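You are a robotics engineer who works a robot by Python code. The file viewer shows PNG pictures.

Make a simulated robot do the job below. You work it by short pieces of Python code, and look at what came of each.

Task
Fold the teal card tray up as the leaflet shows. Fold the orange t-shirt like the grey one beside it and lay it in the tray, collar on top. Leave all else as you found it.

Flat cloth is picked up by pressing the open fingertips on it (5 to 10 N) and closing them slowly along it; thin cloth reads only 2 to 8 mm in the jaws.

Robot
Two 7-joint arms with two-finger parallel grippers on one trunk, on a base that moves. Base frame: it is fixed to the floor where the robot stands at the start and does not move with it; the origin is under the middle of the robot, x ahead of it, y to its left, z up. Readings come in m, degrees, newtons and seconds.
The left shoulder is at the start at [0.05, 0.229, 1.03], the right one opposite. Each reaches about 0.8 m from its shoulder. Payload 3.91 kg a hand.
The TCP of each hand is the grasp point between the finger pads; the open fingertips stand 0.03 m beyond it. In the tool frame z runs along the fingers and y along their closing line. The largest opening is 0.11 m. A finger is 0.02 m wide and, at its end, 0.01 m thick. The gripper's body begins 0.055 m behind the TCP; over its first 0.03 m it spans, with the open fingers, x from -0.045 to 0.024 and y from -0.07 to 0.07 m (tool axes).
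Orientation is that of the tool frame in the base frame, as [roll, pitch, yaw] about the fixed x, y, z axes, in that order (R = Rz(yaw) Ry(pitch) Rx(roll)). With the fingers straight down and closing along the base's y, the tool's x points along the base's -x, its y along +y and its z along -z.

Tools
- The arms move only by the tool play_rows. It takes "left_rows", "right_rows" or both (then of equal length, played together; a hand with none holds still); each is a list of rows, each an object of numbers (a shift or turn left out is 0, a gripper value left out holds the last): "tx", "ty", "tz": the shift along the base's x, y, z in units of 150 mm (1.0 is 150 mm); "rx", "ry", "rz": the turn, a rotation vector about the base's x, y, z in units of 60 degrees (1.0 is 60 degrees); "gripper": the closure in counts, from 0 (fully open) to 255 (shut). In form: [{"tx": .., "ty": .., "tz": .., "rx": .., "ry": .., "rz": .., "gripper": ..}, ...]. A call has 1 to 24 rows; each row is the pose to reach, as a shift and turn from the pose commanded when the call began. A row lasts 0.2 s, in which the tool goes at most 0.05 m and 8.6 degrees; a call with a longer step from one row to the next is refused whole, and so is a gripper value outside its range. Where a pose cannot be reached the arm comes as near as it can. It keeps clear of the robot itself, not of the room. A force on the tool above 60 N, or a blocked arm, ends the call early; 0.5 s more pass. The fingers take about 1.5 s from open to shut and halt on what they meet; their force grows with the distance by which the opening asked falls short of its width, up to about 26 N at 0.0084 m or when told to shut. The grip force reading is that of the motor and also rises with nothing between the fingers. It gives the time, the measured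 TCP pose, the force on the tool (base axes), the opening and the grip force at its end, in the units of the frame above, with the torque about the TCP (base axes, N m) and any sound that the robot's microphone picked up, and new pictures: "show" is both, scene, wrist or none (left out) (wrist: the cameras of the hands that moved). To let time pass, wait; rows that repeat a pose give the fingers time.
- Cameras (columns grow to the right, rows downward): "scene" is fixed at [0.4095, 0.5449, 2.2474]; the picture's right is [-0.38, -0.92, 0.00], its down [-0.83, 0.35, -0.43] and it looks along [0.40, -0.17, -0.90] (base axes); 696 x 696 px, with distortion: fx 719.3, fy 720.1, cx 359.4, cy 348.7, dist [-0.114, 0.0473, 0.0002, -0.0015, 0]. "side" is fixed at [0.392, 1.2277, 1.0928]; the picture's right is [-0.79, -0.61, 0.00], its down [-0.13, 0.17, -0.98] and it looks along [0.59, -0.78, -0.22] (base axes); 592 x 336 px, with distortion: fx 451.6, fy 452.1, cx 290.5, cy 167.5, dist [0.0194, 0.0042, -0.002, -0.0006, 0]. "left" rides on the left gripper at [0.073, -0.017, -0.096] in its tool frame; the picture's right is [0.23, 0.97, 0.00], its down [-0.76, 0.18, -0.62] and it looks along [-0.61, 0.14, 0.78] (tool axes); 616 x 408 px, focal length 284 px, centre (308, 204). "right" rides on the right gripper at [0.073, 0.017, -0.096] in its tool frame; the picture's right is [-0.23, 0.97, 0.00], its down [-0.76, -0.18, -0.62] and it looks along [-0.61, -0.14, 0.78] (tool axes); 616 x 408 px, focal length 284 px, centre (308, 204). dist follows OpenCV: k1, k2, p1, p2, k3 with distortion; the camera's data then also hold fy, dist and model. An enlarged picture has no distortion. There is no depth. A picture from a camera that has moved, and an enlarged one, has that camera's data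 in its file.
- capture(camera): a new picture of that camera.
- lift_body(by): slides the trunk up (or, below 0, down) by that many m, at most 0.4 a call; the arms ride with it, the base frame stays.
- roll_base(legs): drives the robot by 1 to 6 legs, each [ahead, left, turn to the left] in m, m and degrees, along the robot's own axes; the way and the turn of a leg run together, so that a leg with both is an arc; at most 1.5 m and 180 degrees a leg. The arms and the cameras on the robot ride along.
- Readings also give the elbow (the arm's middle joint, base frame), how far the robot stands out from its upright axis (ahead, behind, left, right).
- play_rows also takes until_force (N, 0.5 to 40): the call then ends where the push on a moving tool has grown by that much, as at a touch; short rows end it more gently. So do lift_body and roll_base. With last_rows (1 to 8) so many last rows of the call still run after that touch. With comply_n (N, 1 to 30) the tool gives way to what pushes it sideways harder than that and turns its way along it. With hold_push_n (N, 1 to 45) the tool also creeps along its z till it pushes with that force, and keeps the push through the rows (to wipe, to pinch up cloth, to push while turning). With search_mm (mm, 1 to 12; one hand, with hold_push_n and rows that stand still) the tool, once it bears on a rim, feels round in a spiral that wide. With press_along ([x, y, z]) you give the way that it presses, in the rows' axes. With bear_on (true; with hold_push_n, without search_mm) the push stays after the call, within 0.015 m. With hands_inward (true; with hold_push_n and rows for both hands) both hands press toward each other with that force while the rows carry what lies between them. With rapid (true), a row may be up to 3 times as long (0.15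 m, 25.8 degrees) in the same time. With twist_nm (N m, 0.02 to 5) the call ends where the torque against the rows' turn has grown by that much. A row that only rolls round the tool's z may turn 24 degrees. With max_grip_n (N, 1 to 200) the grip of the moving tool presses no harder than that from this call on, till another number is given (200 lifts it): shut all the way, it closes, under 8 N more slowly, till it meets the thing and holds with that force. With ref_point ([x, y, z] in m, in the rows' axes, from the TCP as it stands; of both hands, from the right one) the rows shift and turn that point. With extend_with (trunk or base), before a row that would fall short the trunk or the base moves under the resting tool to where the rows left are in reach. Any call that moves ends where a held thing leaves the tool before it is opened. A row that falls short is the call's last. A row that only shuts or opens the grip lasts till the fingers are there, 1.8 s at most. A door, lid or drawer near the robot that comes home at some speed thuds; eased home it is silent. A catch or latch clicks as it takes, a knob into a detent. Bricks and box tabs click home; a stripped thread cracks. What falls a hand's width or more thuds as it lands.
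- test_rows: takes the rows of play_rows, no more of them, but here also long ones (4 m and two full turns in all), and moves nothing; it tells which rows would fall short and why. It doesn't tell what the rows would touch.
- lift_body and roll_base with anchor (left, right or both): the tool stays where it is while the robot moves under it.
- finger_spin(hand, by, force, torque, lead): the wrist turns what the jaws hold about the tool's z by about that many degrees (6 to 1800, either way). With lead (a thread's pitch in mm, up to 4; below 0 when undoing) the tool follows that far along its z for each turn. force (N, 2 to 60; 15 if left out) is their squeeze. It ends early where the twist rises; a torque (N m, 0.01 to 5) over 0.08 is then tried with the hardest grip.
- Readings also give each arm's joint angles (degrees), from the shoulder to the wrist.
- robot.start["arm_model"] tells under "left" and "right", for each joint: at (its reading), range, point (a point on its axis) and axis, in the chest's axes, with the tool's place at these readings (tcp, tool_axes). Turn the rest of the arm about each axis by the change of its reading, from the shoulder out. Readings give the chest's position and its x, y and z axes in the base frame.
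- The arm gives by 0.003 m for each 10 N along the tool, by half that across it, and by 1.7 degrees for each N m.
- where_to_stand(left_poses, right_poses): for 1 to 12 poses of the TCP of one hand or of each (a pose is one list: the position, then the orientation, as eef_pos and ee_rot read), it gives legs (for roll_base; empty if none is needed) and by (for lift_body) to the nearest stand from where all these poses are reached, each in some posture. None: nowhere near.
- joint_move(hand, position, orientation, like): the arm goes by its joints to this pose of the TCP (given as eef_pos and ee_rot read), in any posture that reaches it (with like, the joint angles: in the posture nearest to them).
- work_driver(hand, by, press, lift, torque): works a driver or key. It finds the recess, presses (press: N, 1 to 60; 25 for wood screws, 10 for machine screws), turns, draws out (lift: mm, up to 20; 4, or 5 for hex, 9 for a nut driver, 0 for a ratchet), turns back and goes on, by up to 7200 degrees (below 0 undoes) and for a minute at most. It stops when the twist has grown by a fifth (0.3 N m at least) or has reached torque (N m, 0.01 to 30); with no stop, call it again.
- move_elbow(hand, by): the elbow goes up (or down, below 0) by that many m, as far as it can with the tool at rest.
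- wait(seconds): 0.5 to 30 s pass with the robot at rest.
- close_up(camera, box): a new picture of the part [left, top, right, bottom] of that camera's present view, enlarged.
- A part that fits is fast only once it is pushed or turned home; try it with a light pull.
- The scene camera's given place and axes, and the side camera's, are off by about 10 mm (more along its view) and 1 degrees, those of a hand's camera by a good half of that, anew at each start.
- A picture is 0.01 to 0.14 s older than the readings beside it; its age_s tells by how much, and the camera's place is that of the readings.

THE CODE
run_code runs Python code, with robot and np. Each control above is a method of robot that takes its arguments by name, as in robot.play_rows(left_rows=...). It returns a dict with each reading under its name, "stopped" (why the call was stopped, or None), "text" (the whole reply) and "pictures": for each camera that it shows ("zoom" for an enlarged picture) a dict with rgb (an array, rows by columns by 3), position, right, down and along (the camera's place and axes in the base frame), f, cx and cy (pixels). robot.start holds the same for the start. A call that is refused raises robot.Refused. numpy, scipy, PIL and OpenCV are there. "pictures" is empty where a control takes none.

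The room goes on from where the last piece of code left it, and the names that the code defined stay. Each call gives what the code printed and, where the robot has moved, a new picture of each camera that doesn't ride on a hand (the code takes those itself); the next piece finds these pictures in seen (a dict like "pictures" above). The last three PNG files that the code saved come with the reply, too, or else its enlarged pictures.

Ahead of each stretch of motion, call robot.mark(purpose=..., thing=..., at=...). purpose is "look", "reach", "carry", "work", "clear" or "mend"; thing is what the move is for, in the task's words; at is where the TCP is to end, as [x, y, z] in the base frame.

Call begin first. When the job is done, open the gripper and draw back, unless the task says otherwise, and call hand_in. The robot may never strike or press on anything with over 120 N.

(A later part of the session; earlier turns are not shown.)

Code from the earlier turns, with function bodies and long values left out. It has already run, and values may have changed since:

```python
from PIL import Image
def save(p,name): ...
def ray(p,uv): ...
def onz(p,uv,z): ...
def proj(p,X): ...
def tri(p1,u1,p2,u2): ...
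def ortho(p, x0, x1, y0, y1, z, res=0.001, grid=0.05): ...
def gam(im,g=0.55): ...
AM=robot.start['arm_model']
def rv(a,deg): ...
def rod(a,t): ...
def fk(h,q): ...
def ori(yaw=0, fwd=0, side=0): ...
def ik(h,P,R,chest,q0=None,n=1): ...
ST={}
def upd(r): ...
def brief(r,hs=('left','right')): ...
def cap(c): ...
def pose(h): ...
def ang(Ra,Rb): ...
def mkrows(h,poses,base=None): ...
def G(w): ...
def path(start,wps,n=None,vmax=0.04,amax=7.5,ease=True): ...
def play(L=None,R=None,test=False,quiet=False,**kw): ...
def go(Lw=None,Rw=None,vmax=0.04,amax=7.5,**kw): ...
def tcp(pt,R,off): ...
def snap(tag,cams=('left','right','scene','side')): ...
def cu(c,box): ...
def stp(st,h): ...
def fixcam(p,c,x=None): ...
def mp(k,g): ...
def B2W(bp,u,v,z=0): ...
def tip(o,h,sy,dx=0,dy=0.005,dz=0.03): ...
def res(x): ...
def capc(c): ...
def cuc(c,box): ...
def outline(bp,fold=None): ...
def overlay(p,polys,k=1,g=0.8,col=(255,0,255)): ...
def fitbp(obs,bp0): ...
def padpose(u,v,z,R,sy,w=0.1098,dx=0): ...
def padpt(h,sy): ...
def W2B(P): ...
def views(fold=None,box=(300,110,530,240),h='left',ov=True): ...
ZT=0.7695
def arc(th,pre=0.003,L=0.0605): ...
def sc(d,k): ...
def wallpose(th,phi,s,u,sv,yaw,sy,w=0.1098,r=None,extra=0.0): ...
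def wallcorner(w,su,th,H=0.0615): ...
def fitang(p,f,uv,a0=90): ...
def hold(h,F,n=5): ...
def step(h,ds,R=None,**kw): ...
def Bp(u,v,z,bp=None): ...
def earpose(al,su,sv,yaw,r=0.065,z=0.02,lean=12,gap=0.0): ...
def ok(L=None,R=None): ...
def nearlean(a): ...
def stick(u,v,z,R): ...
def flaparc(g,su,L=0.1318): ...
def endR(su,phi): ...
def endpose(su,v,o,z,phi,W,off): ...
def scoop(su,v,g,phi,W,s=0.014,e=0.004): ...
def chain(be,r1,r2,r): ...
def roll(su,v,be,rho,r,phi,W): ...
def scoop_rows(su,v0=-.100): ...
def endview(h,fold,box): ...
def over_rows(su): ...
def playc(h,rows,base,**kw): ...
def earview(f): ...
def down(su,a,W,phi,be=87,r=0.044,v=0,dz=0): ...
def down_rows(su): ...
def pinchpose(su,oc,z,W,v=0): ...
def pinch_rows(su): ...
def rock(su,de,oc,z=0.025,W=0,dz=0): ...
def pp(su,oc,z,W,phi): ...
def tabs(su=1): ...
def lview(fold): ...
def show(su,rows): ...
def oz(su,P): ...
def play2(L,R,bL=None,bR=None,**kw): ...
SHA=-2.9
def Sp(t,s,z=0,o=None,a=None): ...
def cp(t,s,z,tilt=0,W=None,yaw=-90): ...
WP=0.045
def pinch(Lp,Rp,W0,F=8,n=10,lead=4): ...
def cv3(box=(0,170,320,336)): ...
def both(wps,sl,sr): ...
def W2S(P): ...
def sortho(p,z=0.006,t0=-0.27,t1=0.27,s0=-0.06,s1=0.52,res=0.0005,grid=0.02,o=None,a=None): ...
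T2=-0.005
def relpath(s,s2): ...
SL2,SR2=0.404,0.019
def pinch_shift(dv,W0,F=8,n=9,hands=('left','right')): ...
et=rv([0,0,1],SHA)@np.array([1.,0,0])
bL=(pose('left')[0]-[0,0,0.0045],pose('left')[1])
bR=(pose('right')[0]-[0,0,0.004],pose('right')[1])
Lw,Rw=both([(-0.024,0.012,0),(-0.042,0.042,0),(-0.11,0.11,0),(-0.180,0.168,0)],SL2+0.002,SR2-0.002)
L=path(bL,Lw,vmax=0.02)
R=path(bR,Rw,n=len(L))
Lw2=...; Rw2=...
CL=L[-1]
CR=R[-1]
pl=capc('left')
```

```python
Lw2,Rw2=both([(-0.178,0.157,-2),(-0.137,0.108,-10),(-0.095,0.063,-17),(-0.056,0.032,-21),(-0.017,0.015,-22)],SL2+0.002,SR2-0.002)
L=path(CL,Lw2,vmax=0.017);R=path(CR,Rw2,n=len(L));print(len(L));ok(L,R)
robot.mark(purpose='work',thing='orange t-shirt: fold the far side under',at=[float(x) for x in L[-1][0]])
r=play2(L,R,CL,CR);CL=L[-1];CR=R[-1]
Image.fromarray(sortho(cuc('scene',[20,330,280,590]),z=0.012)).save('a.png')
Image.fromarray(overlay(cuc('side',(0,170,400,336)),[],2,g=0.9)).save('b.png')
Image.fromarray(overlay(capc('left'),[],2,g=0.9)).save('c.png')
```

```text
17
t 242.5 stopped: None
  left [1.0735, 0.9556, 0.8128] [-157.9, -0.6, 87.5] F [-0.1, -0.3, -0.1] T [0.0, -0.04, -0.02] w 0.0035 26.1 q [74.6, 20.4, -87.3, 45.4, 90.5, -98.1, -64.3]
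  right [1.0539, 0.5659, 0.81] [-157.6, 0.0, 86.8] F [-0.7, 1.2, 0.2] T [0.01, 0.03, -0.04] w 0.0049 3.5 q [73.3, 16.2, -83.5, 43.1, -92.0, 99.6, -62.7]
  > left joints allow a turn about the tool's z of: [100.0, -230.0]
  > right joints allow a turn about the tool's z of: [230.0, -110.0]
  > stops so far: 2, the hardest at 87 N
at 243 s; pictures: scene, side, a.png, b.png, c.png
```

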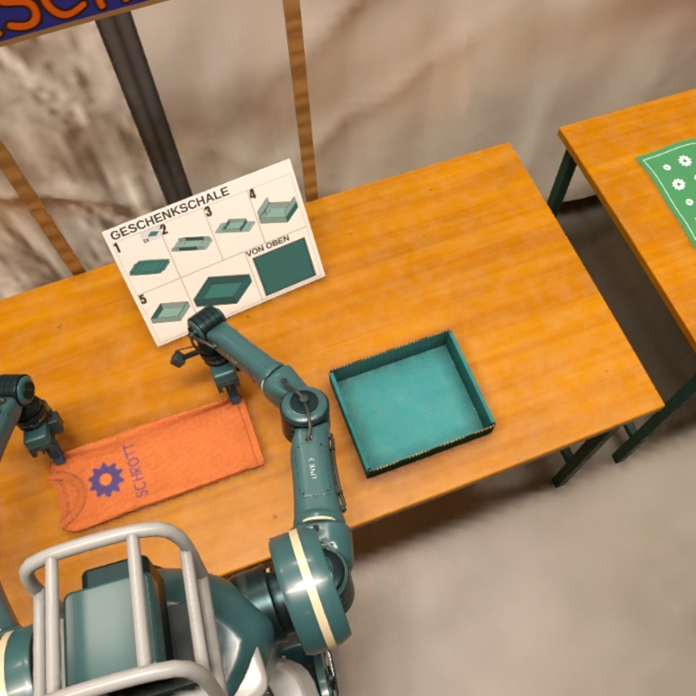

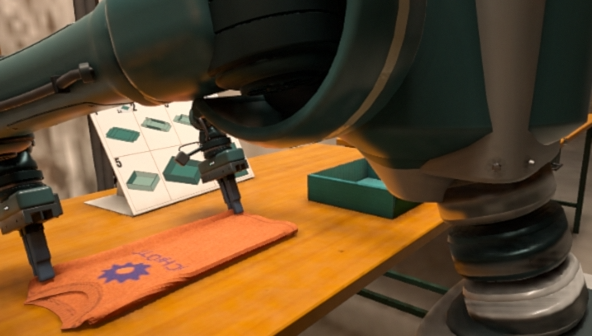

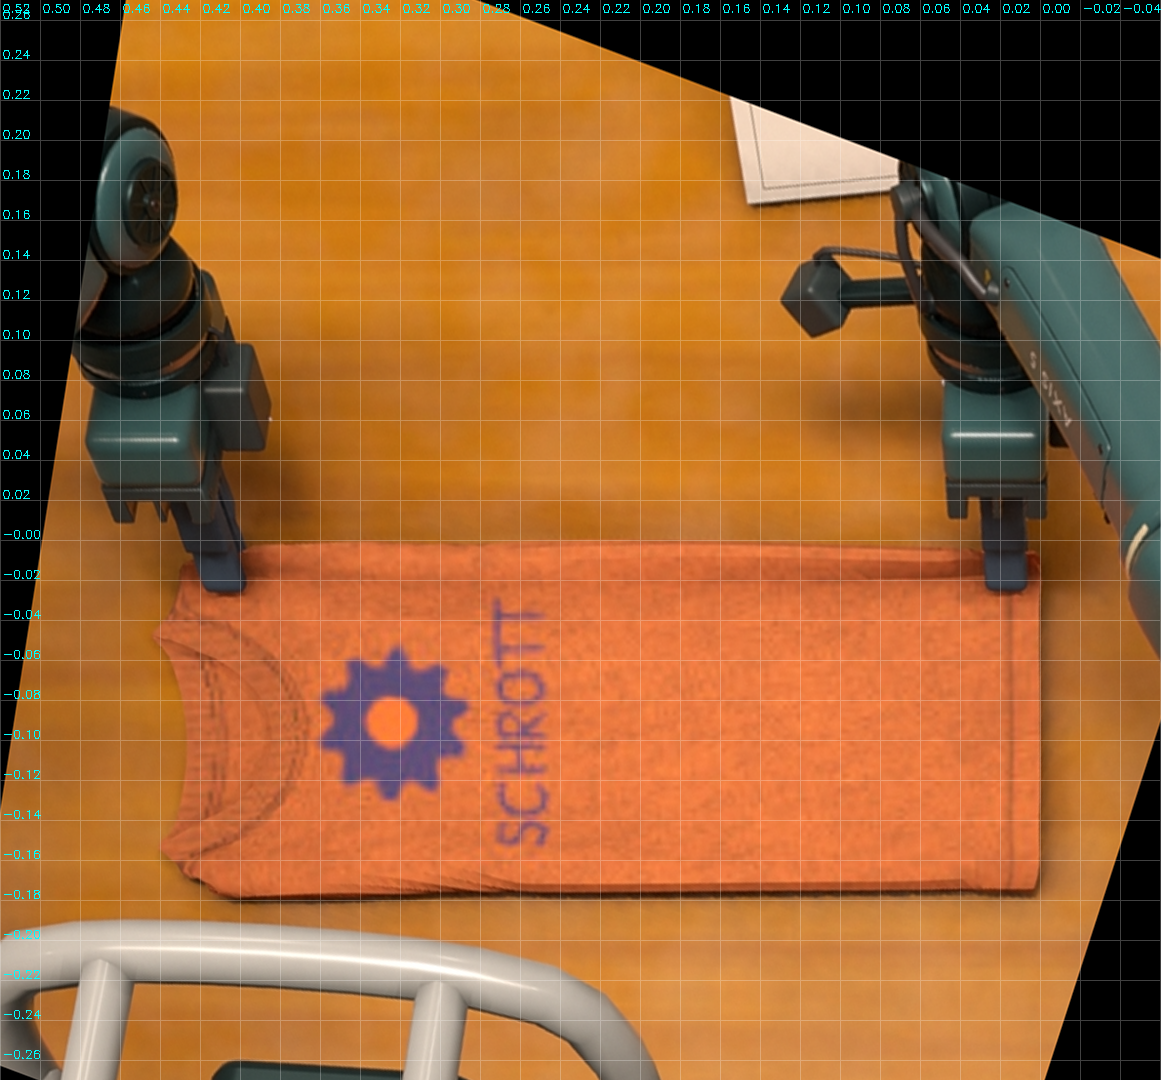

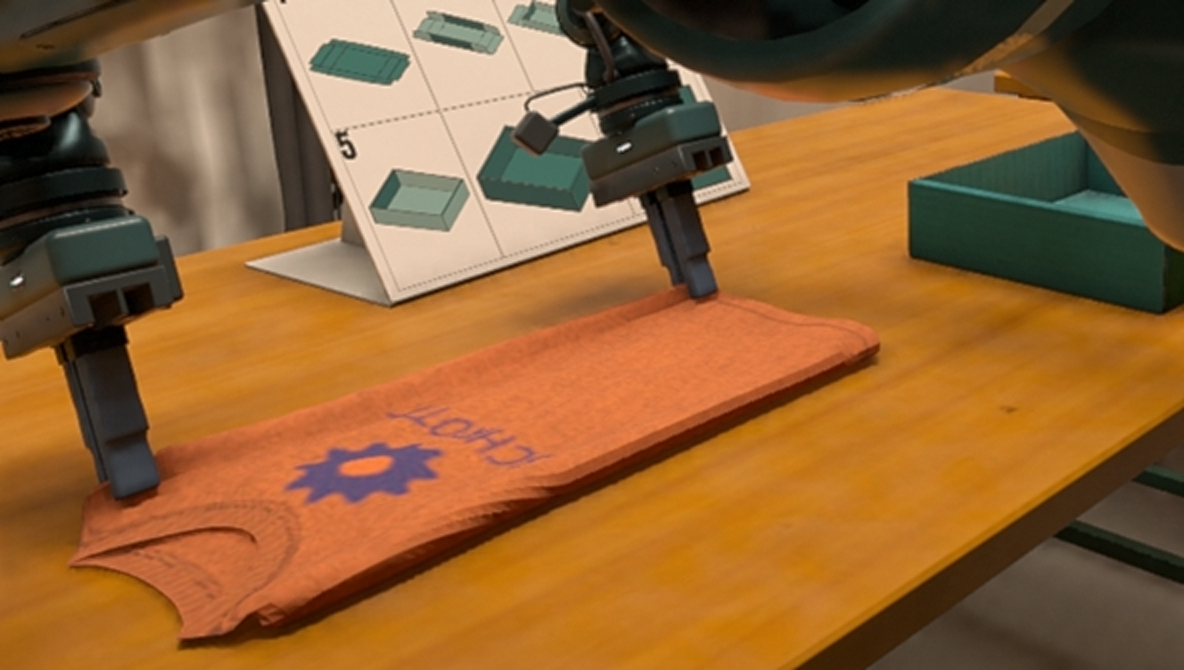

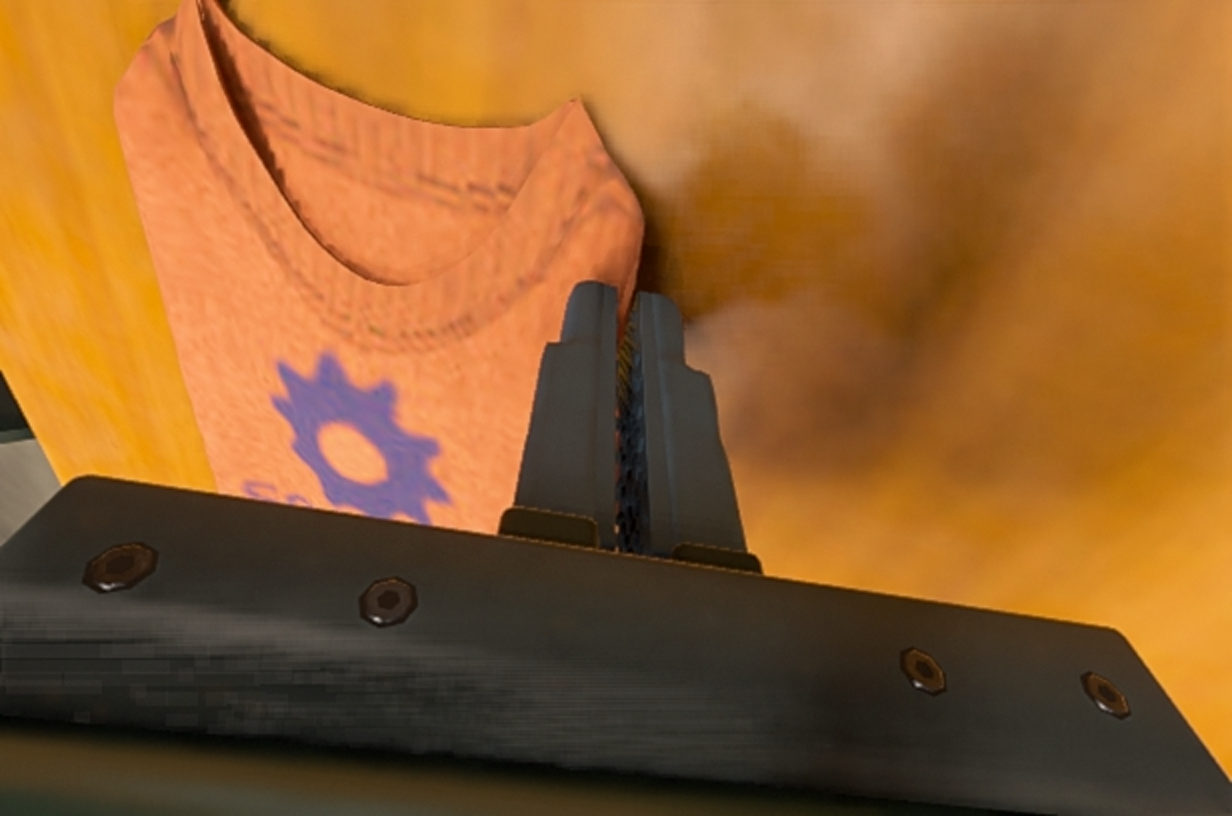

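```python
SM=0.21;TN,TFa=-0.158,-0.020;WM=0.06
def hp(t,s,z,yaw,W=None,lean=0):
    """lean>0: tips lead toward +s (collar)"""
    R=rv([0,0,1],SHA)@rv([1,0,0],lean)@ori(yaw)
    return (tcp(Sp(t,s,z),R,[0,0,0.03]),R,None if W is None else G(W))
print(hp(0,0,0,0,lean=10)[1][:,2])
for name,(tl,yl,tr,yr) in {'left near':(TN,0,TFa,-180),'right near':(TFa,-180,TN,0)}.items():
    L=[hp(tl,0.33,0.07,(yl-90)/2),hp(tl,SM,0.05,yl),hp(tl,SM,0.0,yl),hp(tl,SM,0.12,yl),hp(tl,SM,0.24,yl),hp(tl,SM,0.30,yl)]
    R=[hp(tr,0.09,0.07,(yr-90)/2),hp(tr,SM,0.05,yr),hp(tr,SM,0.0,yr),hp(tr,SM,0.12,yr),hp(tr,SM,0.24,yr),hp(tr,SM,0.30,yr)]
    print(name,robot.test_rows(left_rows=mkrows('left',L),right_rows=mkrows('right',R))['text'])
print(ST['chest position'],ST['trunk travel left (down, up)'],AM['left']['range'],AM['left']['point'])
```

```text
[ 0.0088  0.1734 -0.9848]
left near every row is in reach
right near every row is in reach
[0.5243, 0.7731, 1.131] [-0.349, 0.154] [[-66.0, 170.0], [-23.0, 147.0], [-147.0, 147.0], [2.0, 144.0], [-164.0, 164.0], [-115.0, 115.0], [-172.0, 172.0]] [[0.05, 0.1646, 0.0], [0.05, 0.229, 0.0], [0.132, 0.2718, -0.0095], [0.3326, 0.3559, -0.0234], [0.386, 0.2839, 0.0162], [0.4604, 0.1148, 0.1029], [0.4603, 0.1148, 0.0479]]
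at 243 s; pictures: scene, side
```

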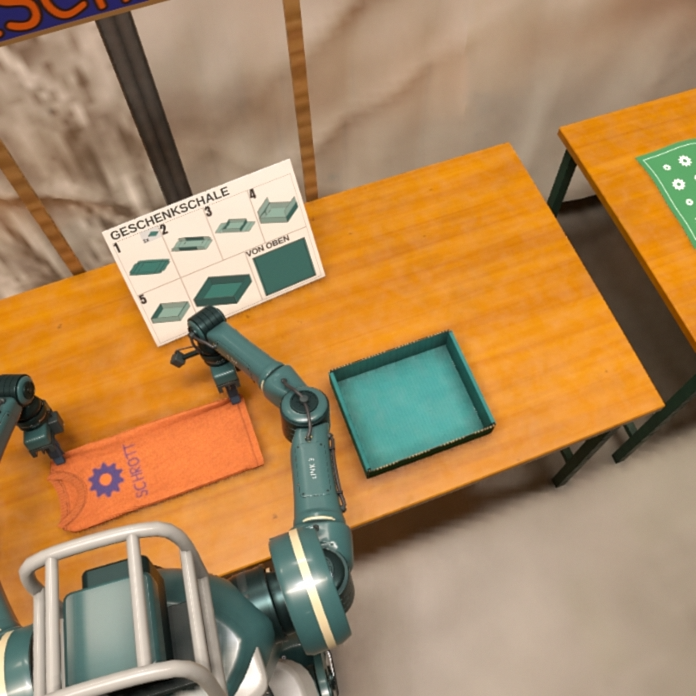

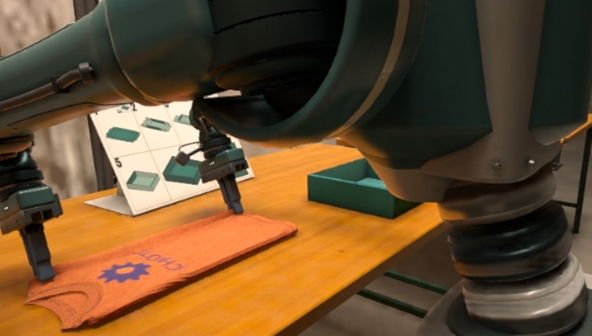

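```python
def rel2(s): return [cp(-0.017,s,0.016,-22,0.018),cp(-0.015,s,0.020,-22,0.028)]
a=rel2(SL2+0.002);b=rel2(SR2-0.002)
Lw=[cp(-0.006,SL2,0.046,-19,0.036),cp(-0.008,0.385,0.075,-10,0.05,yaw=-110),hp(-0.016,0.30,0.085,-160,WM),hp(TFa,0.225,0.06,-180,WM),hp(TFa,SM,0.028,-180,WM)]
Rw=[cp(-0.006,SR2,0.046,-19,0.036),cp(-0.04,0.03,0.075,-8,0.05,yaw=-70),hp(-0.125,0.11,0.085,-20,WM),hp(TN,0.195,0.06,0,WM),hp(TN,SM,0.028,0,WM)]
L=path(a[-1],Lw,vmax=0.03);R=path(b[-1],Rw,vmax=0.03);n=max(len(L),len(R))
L=a+path(a[-1],Lw,n=n,vmax=0.03);R=b+path(b[-1],Rw,n=n,vmax=0.03);print(len(L),len(R));ok(L,R)
robot.mark(purpose='reach',thing='orange t-shirt: half-way line at both edges',at=[float(x) for x in L[-1][0]])
r=play2(L,R,CL,CR);CL=L[-1];CR=R[-1]
print(W2S(pose('left')[0]),W2S(pose('right')[0]))
Image.fromarray(sortho(cuc('scene',[20,330,280,590]),z=0.012)).save('a.png')
ln=[np.array([Sp(-0.18,SM,0.012),Sp(0,SM,0.012)])]
Image.fromarray(np.vstack([overlay(capc('right'),ln,1.5,g=0.9),overlay(capc('left'),ln,1.5,g=0.9)])).save('c.png')
Image.fromarray(overlay(cuc('side',(0,170,400,336)),[],2,g=0.9)).save('b.png')
```

```text
20 20
t 247.8 stopped: None
  left [1.0502, 0.7629, 0.8254] [-179.8, -0.2, -2.7] F [-0.5, 0.6, 0.7] T [-0.03, 0.01, 0.01] w 0.06 0.1 q [77.9, 9.2, -91.8, 67.0, 80.1, -82.0, -121.2]
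  right [0.9128, 0.7658, 0.8261] [-179.4, -0.1, 177.2] F [-0.5, -0.2, -0.2] T [0.01, -0.01, 0.0] w 0.0602 0.0 q [73.1, 13.4, -91.3, 98.0, -107.1, 87.7, -94.9]
  > left joints allow a turn about the tool's z of: [50.0, -300.0]
  > right joints allow a turn about the tool's z of: [280.0, -80.0]
  > stops so far: 2, the hardest at 87 N
[-0.0201  0.2127  0.0559] [-0.1575  0.2086  0.0566]
at 248 s; pictures: scene, side, a.png, c.png, b.png
```

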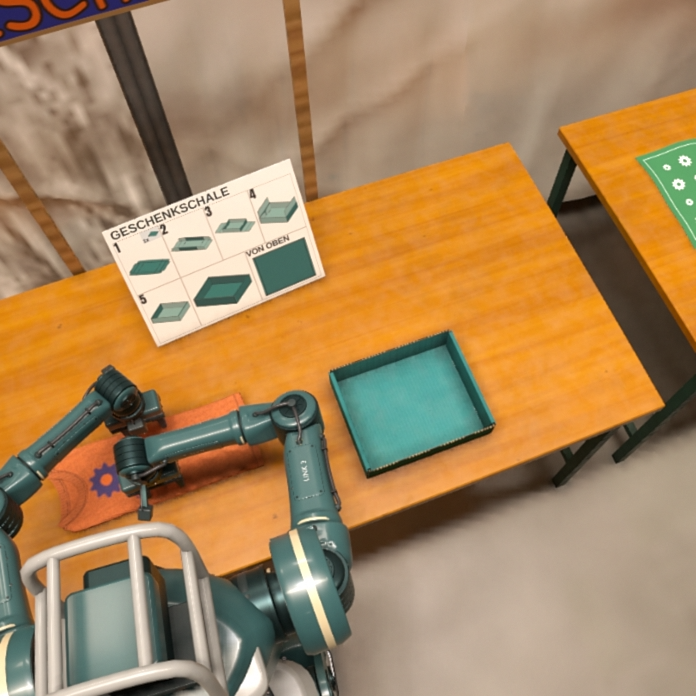

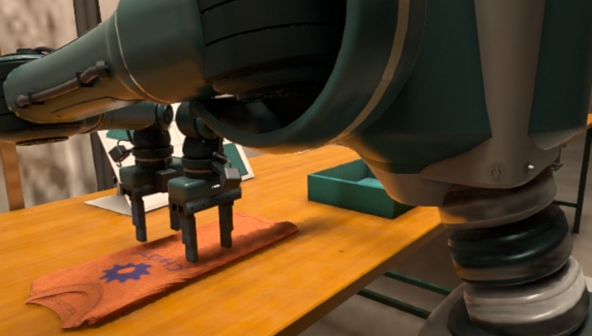

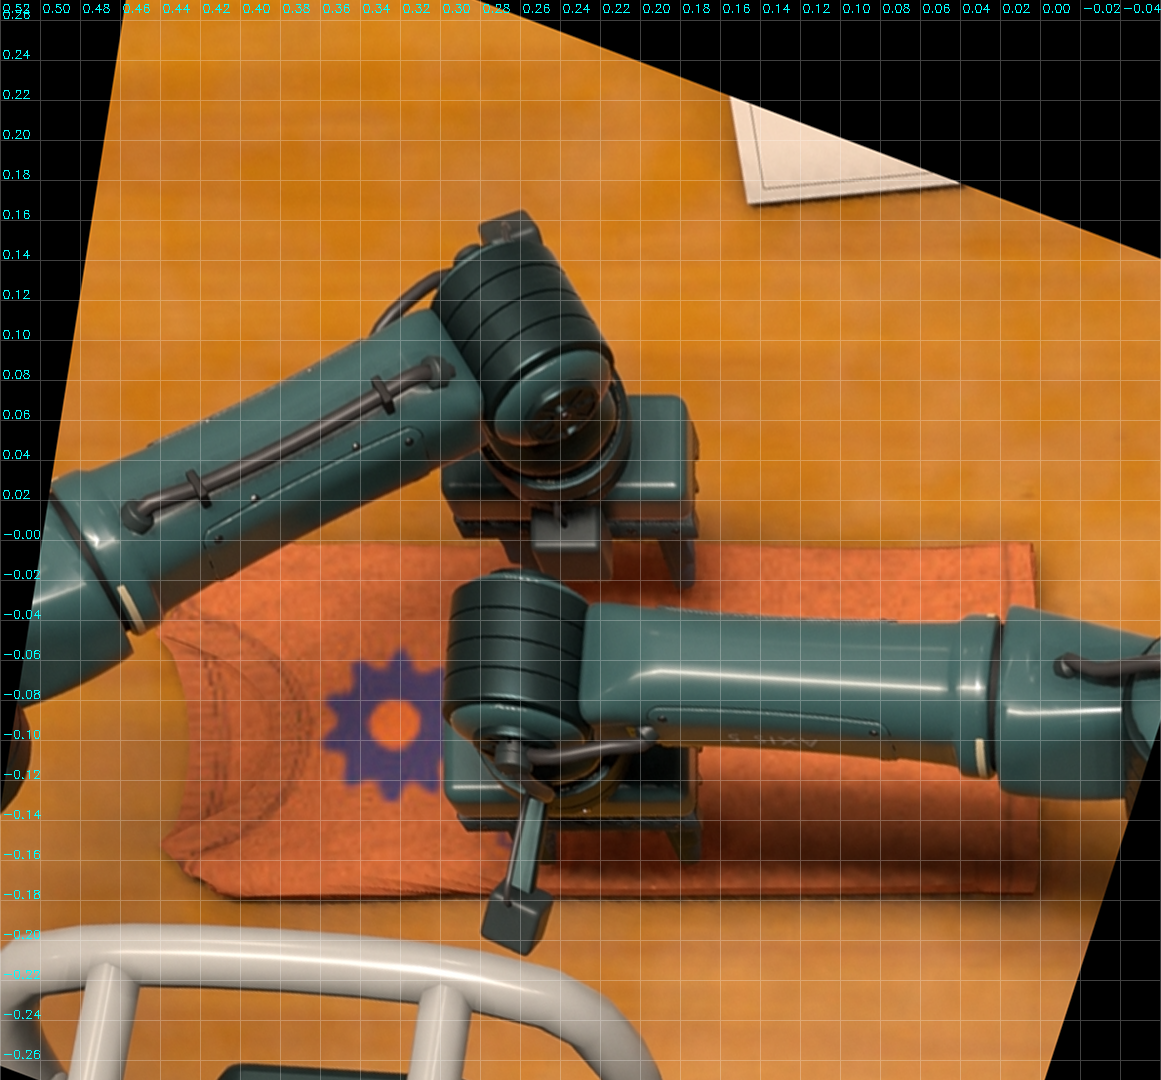

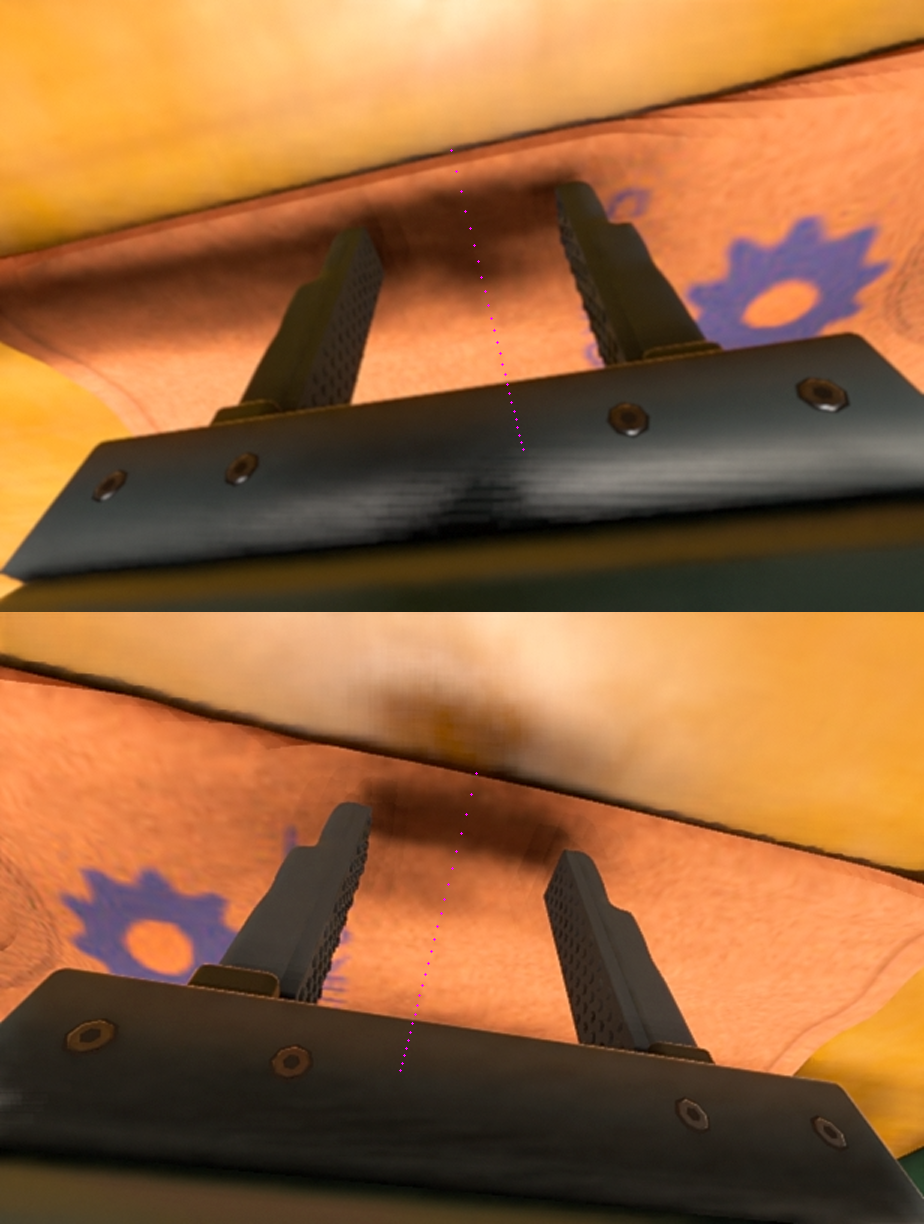

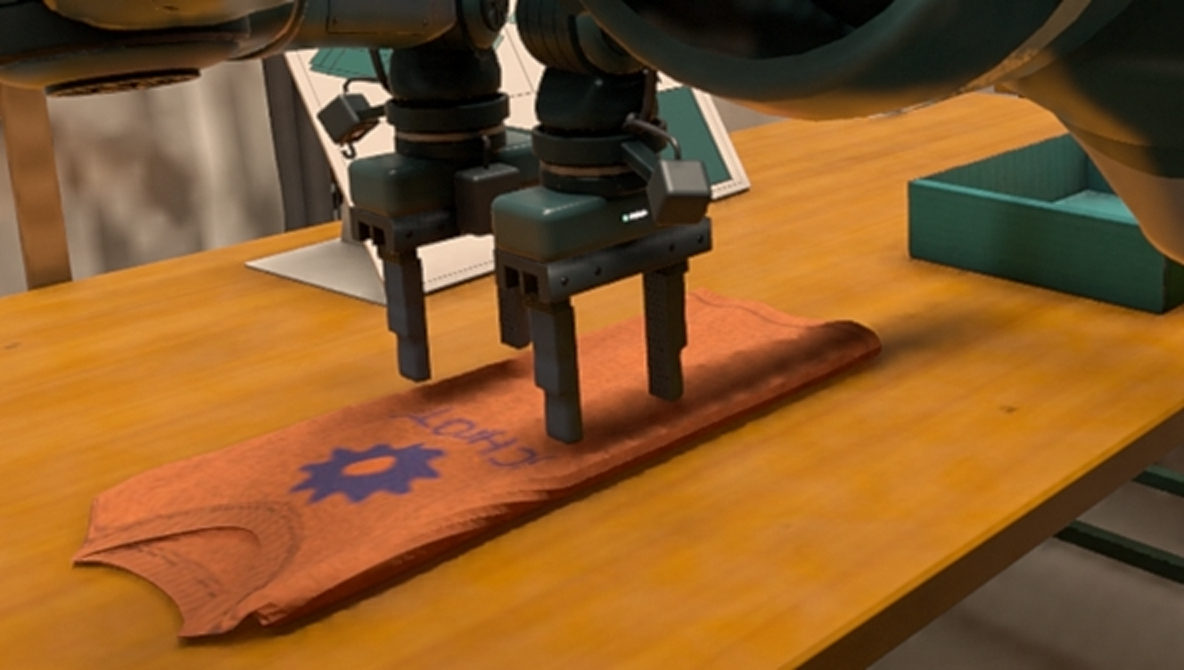

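```python
L=[hp(TFa,SM,z,-180,WM) for z in(0.017,0.009,0.0055)];R=[hp(TN,SM,z,0,WM) for z in(0.017,0.009,0.0055)]
robot.mark(purpose='reach',thing='orange t-shirt: pinch the half-way line',at=[float(x) for x in L[-1][0]])
r=play(L,R)
r=pinch(True,True,WM,F=8,n=10,lead=3)
print(W2S(pose('left')[0]),W2S(pose('right')[0]))
def cv2h(box=(0,170,400,336)):
    Image.fromarray(overlay(capc('right'),[],2,g=0.8)).save('a.png')
    Image.fromarray(overlay(capc('left'),[],2,g=0.8)).save('c.png')
    Image.fromarray(overlay(cuc('side',box),[],2,g=0.8)).save('b.png')
cv2h()
```

```text
t 248.9 stopped: None
  left [1.0491, 0.7591, 0.8064] [-179.9, -0.2, -2.7] F [0.4, -0.3, 1.2] T [-0.01, 0.02, -0.03] w 0.06 0.1 q [76.0, 8.1, -92.4, 64.9, 78.8, -80.2, -121.8]
  right [0.9111, 0.7677, 0.8054] [179.9, -0.4, 177.1] F [1.0, 0.3, 1.7] T [-0.02, 0.04, 0.0] w 0.0602 0.0 q [71.2, 13.3, -92.6, 96.7, -108.8, 85.3, -95.6]
  > left joints allow a turn about the tool's z of: [50.0, -300.0]
  > right joints allow a turn about the tool's z of: [290.0, -80.0]
  > stops so far: 2, the hardest at 87 N
t 258.8 stopped: None
  left [1.0488, 0.7588, 0.8048] [179.7, -0.4, -3.0] F [0.7, -0.4, 8.1] T [-0.01, -0.01, 0.0] w 0.0083 6.6 q [75.4, 8.0, -91.9, 64.5, 78.4, -79.9, -122.3]
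  right [0.9124, 0.7694, 0.8045] [179.5, 0.0, 176.8] F [0.5, 1.0, 8.1] T [-0.01, 0.03, 0.01] w 0.0072 23.0 q [71.0, 13.4, -92.8, 96.6, -109.3, 84.7, -95.2]
  > left joints allow a turn about the tool's z of: [50.0, -300.0]
  > right joints allow a turn about the tool's z of: [290.0, -80.0]
  > stops so far: 2, the hardest at 87 N
[-0.0213  0.2085  0.0353] [-0.158   0.2122  0.035 ]
at 263 s; pictures: scene, side, a.png, c.png, b.png
```

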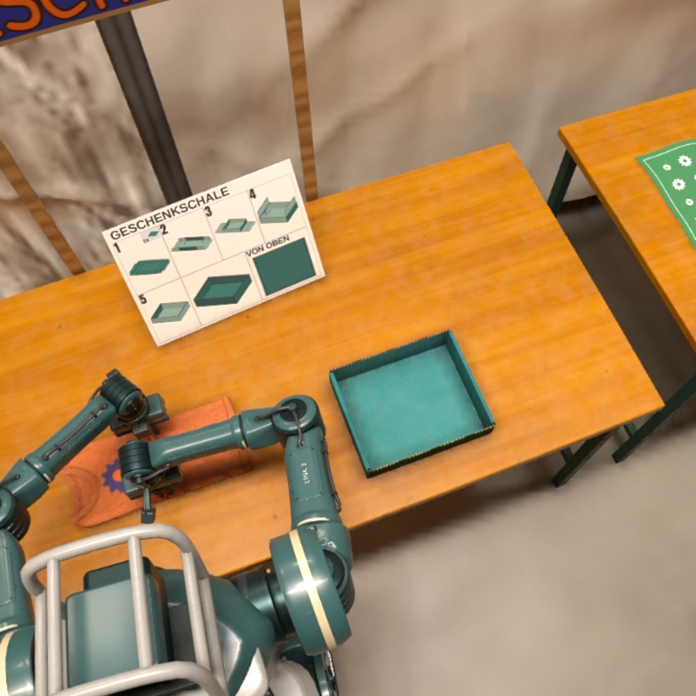

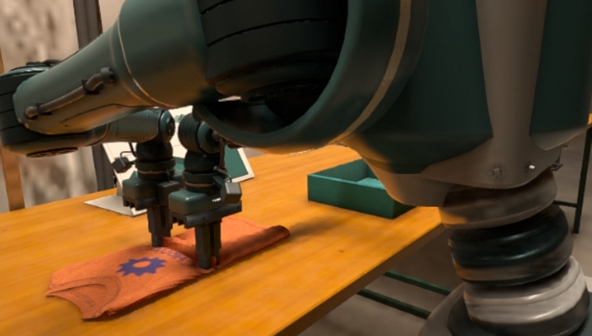

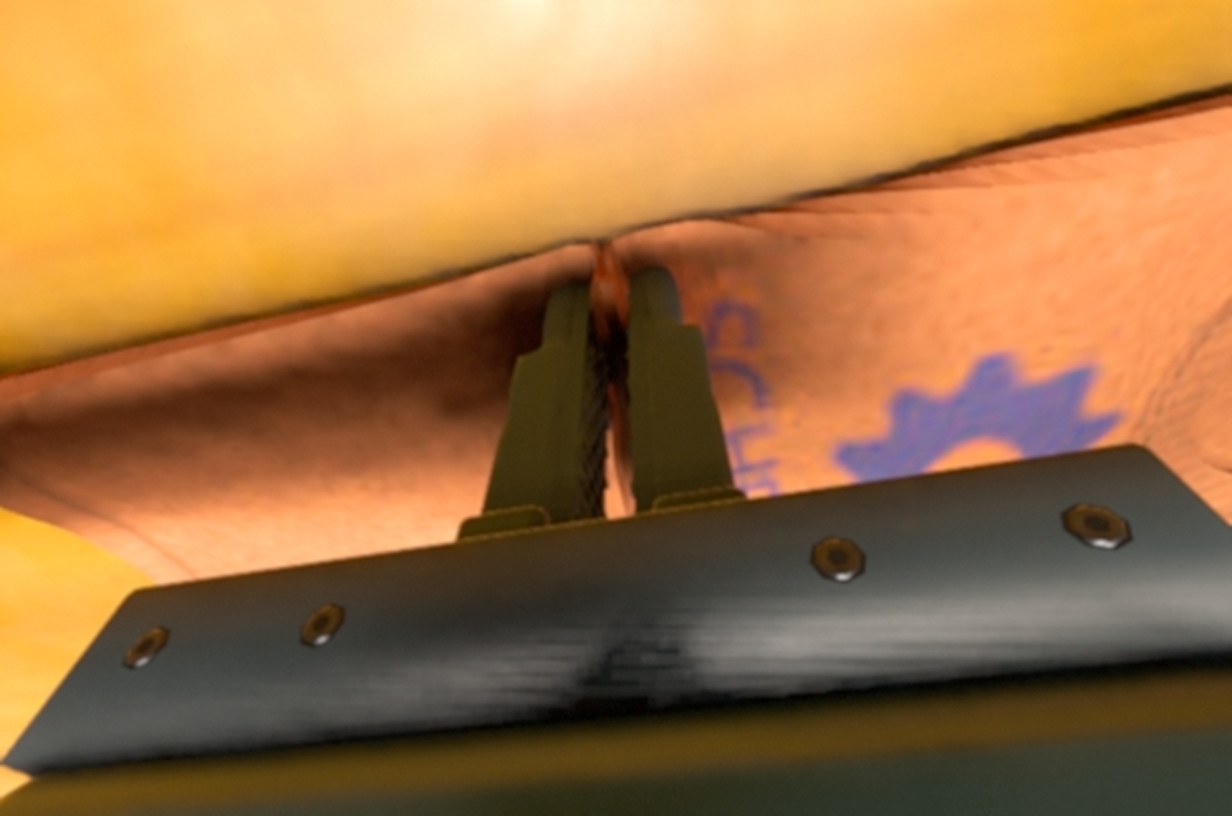

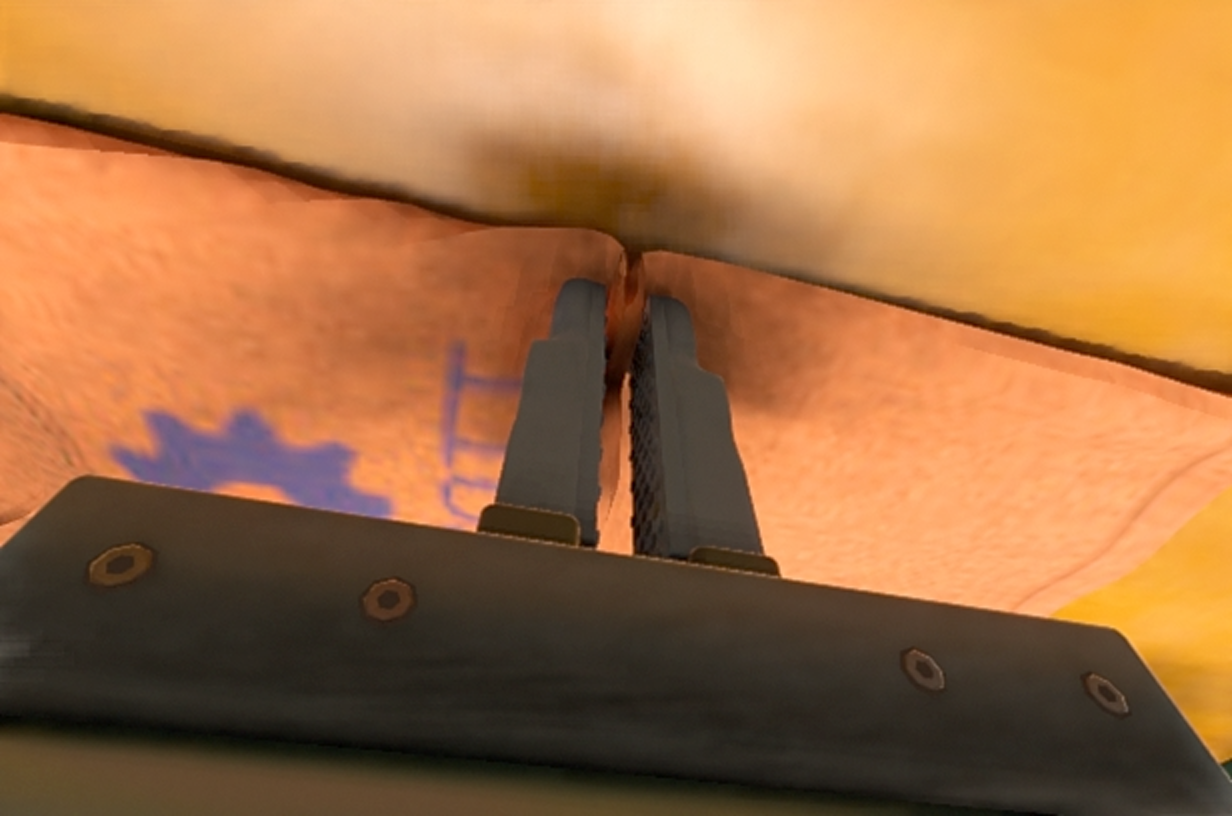

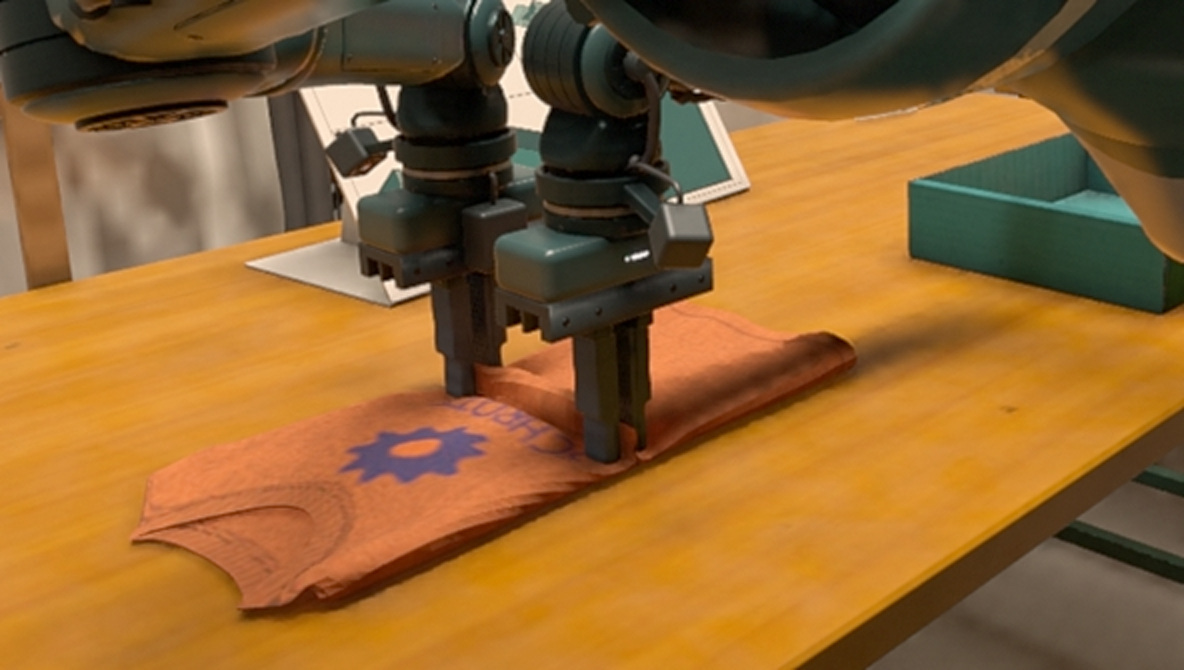

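```python
bL=(pose('left')[0]-[0,0,0.0035],pose('left')[1]);bR=(pose('right')[0]-[0,0,0.0035],pose('right')[1])
wp=[(0.211,0.014),(0.228,0.04),(0.295,0.135),(0.312,0.21),(0.312,0.285)]
Lw=[hp(TFa+0.001,s,z,-180,0) for s,z in wp];Rw=[hp(TN-0.001,s,z,0,0) for s,z in wp]
L=path(bL,Lw,vmax=0.02);R=path(bR,Rw,n=len(L));print(len(L));ok(L,R)
robot.mark(purpose='work',thing='orange t-shirt: fold in half by lifting the half-way line',at=[float(x) for x in L[-1][0]])
r=play2(L,R,bL,bR);CL=L[-1];CR=R[-1]
print(W2S(pose('left')[0]),W2S(pose('right')[0]))
cv2h((0,60,400,336))
```

```text
18
t 271.5 stopped: None
  left [1.057, 0.8607, 1.0856] [-179.5, 0.4, -3.0] F [-0.5, 0.2, -0.8] T [-0.01, 0.03, 0.0] w 0.0084 5.3 q [102.6, 23.2, -83.2, 73.9, 98.2, -105.0, -127.6]
  right [0.9155, 0.8665, 1.0841] [-179.7, -0.1, 177.2] F [0.3, 1.2, -0.7] T [0.03, 0.01, -0.01] w 0.0072 23.0 q [105.7, -6.1, -81.1, 77.2, -76.0, 100.5, -94.4]
  > left joints allow a turn about the tool's z of: [40.0, -300.0]
  > right joints allow a turn about the tool's z of: [300.0, -70.0]
  > stops so far: 2, the hardest at 87 N
[-0.0182  0.3107  0.3161] [-0.1599  0.3093  0.3146]
at 273 s; pictures: scene, side, a.png, c.png, b.png
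```

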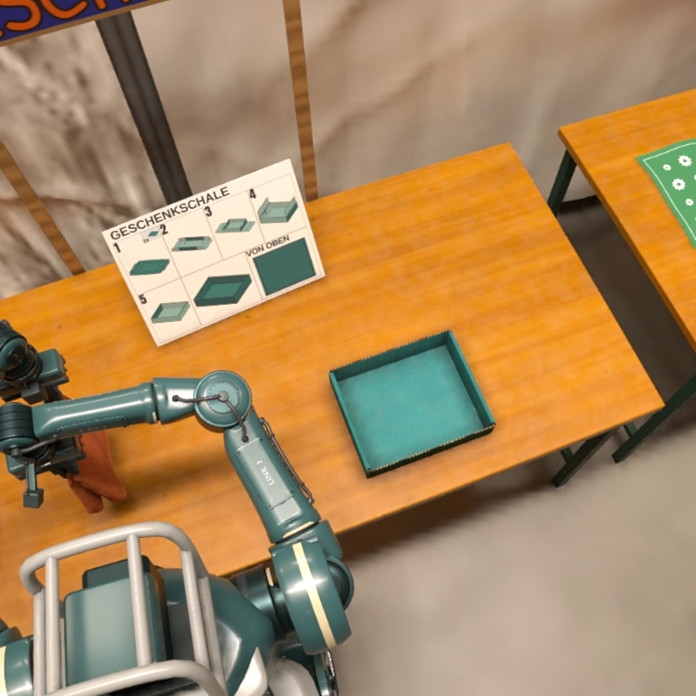

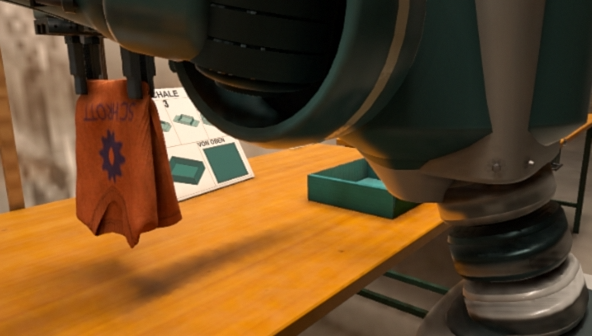

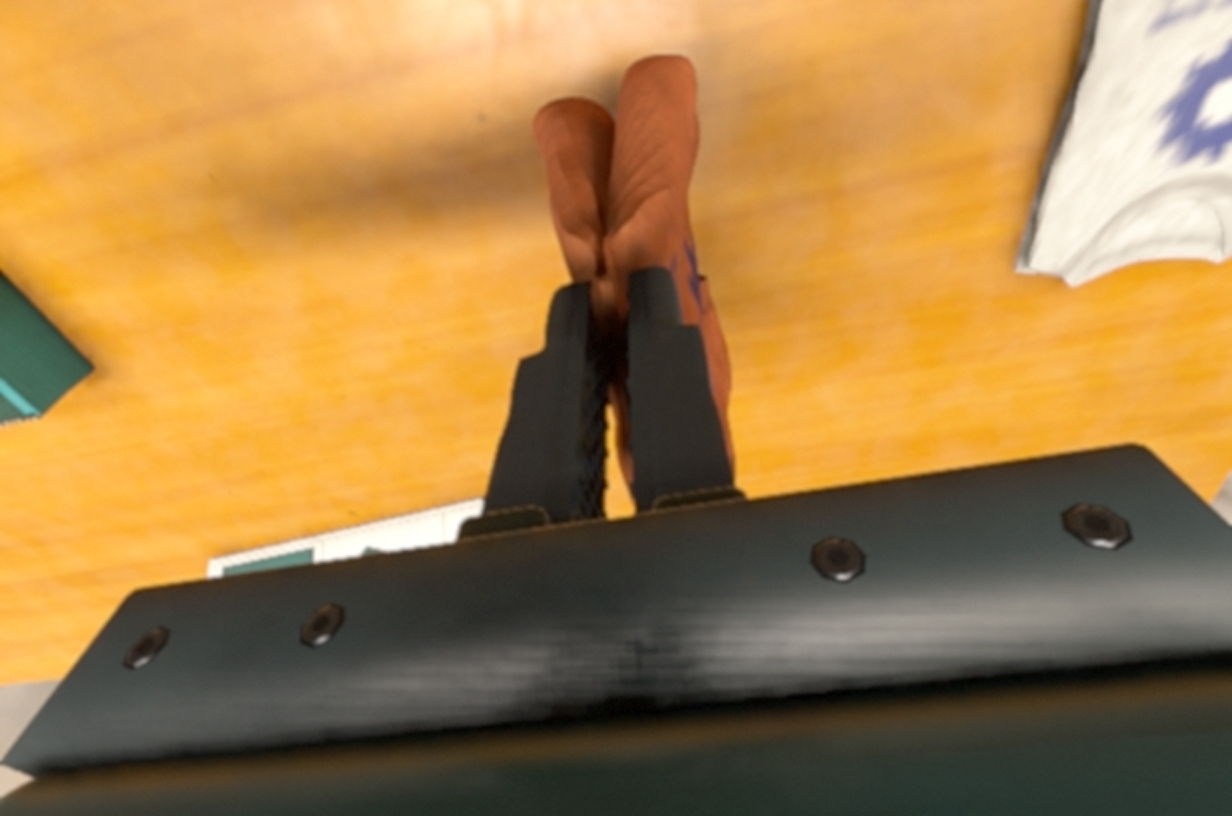

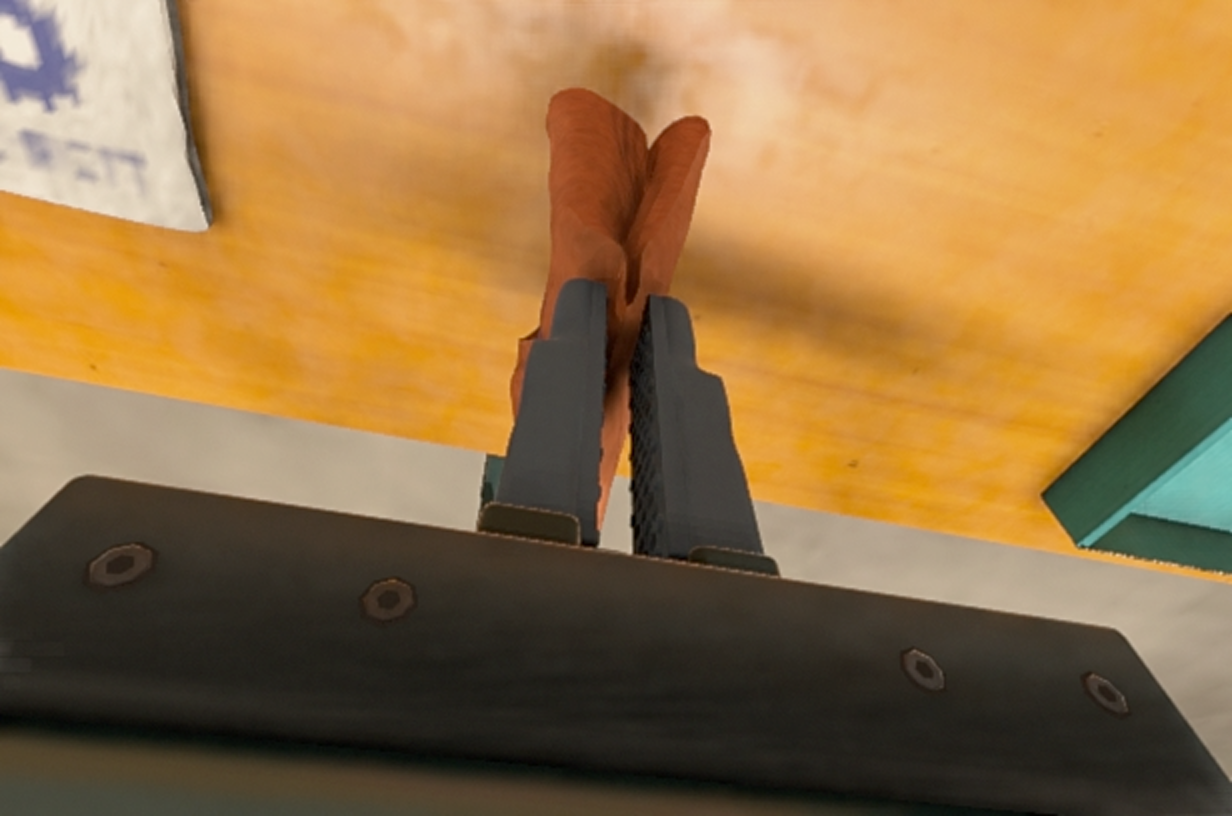

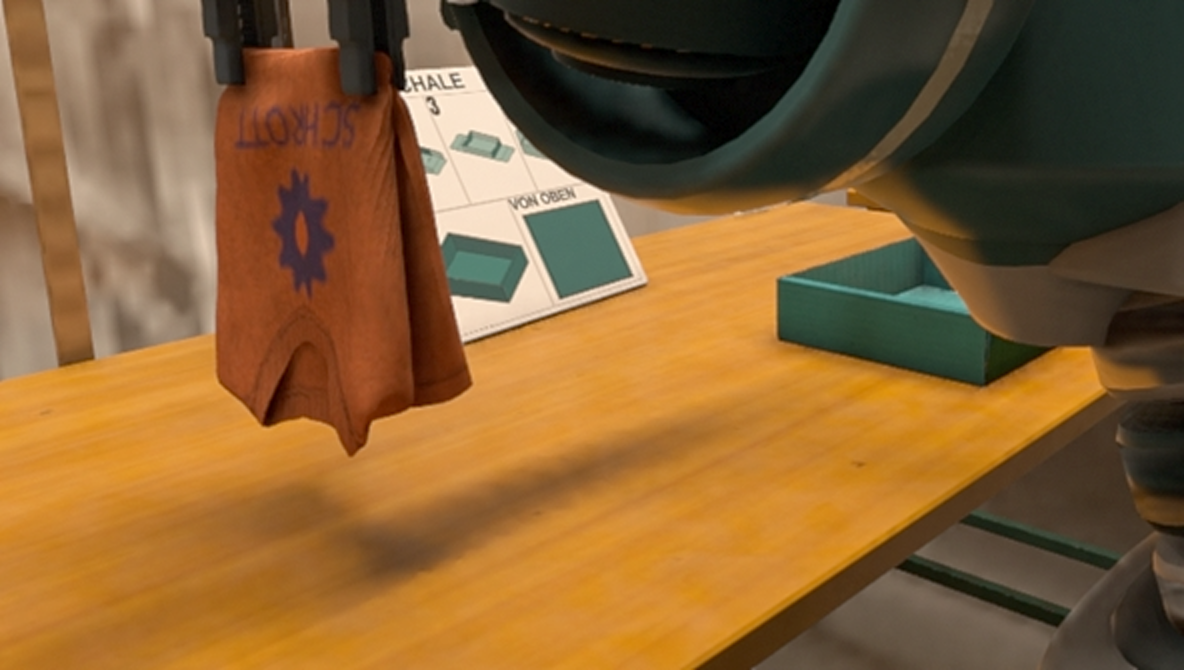

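```python
A=cuc('scene',[310,300,520,510])
Image.fromarray(sortho(A,z=0.064,t0=-0.32,t1=0.0,s0=-0.52,s1=-0.14,res=0.0004,grid=0.02)).save('a.png')
A2=cuc('scene',[20,400,160,540]);B2=cuc('side',(40,60,240,260))
Image.fromarray(overlay(A2,[],1.3,g=0.7)).save('b.png')
pr=capc('right');pl=capc('left');B=cuc('side',(0,60,400,336))
for n,p,a,b in [('hem near outer corner',pr,(535,120),(471,384)),('shoulder near',pr,(630,68),(412,405)),('shoulder near outer',pr,(692,62),(372,422))]:
    P,e=tri(p,np.array([a])/2,B,np.array([b])/2);print(n,W2S(P).round(3),round(e,4))
for u in [(352,457),(263,427)]:
    d=ray(B,np.array([u])/2)[0];o=np.array(B['position'])
    for tt in(-0.14,-0.035):
        k=(tt-W2S(o)[0])/(d@et);print(u,tt,W2S(o+k*d).round(3))
print(W2S(np.r_[ST['robot x, y, heading'][:2],0]))
```

```text
hem near outer corner [-0.177  0.272  0.11 ] 0.0021
shoulder near [-0.189  0.321  0.114] 0.0029
shoulder near outer [-0.186  0.347  0.111] 0.0074
(352, 457) -0.14 [-0.14   0.33   0.074]
(352, 457) -0.035 [-0.035  0.271  0.026]
(263, 427) -0.14 [-0.14   0.38   0.108]
(263, 427) -0.035 [-0.035  0.331  0.067]
[-0.5472  0.1952 -0.7695]
at 273 s; pictures: a.png, b.png
```

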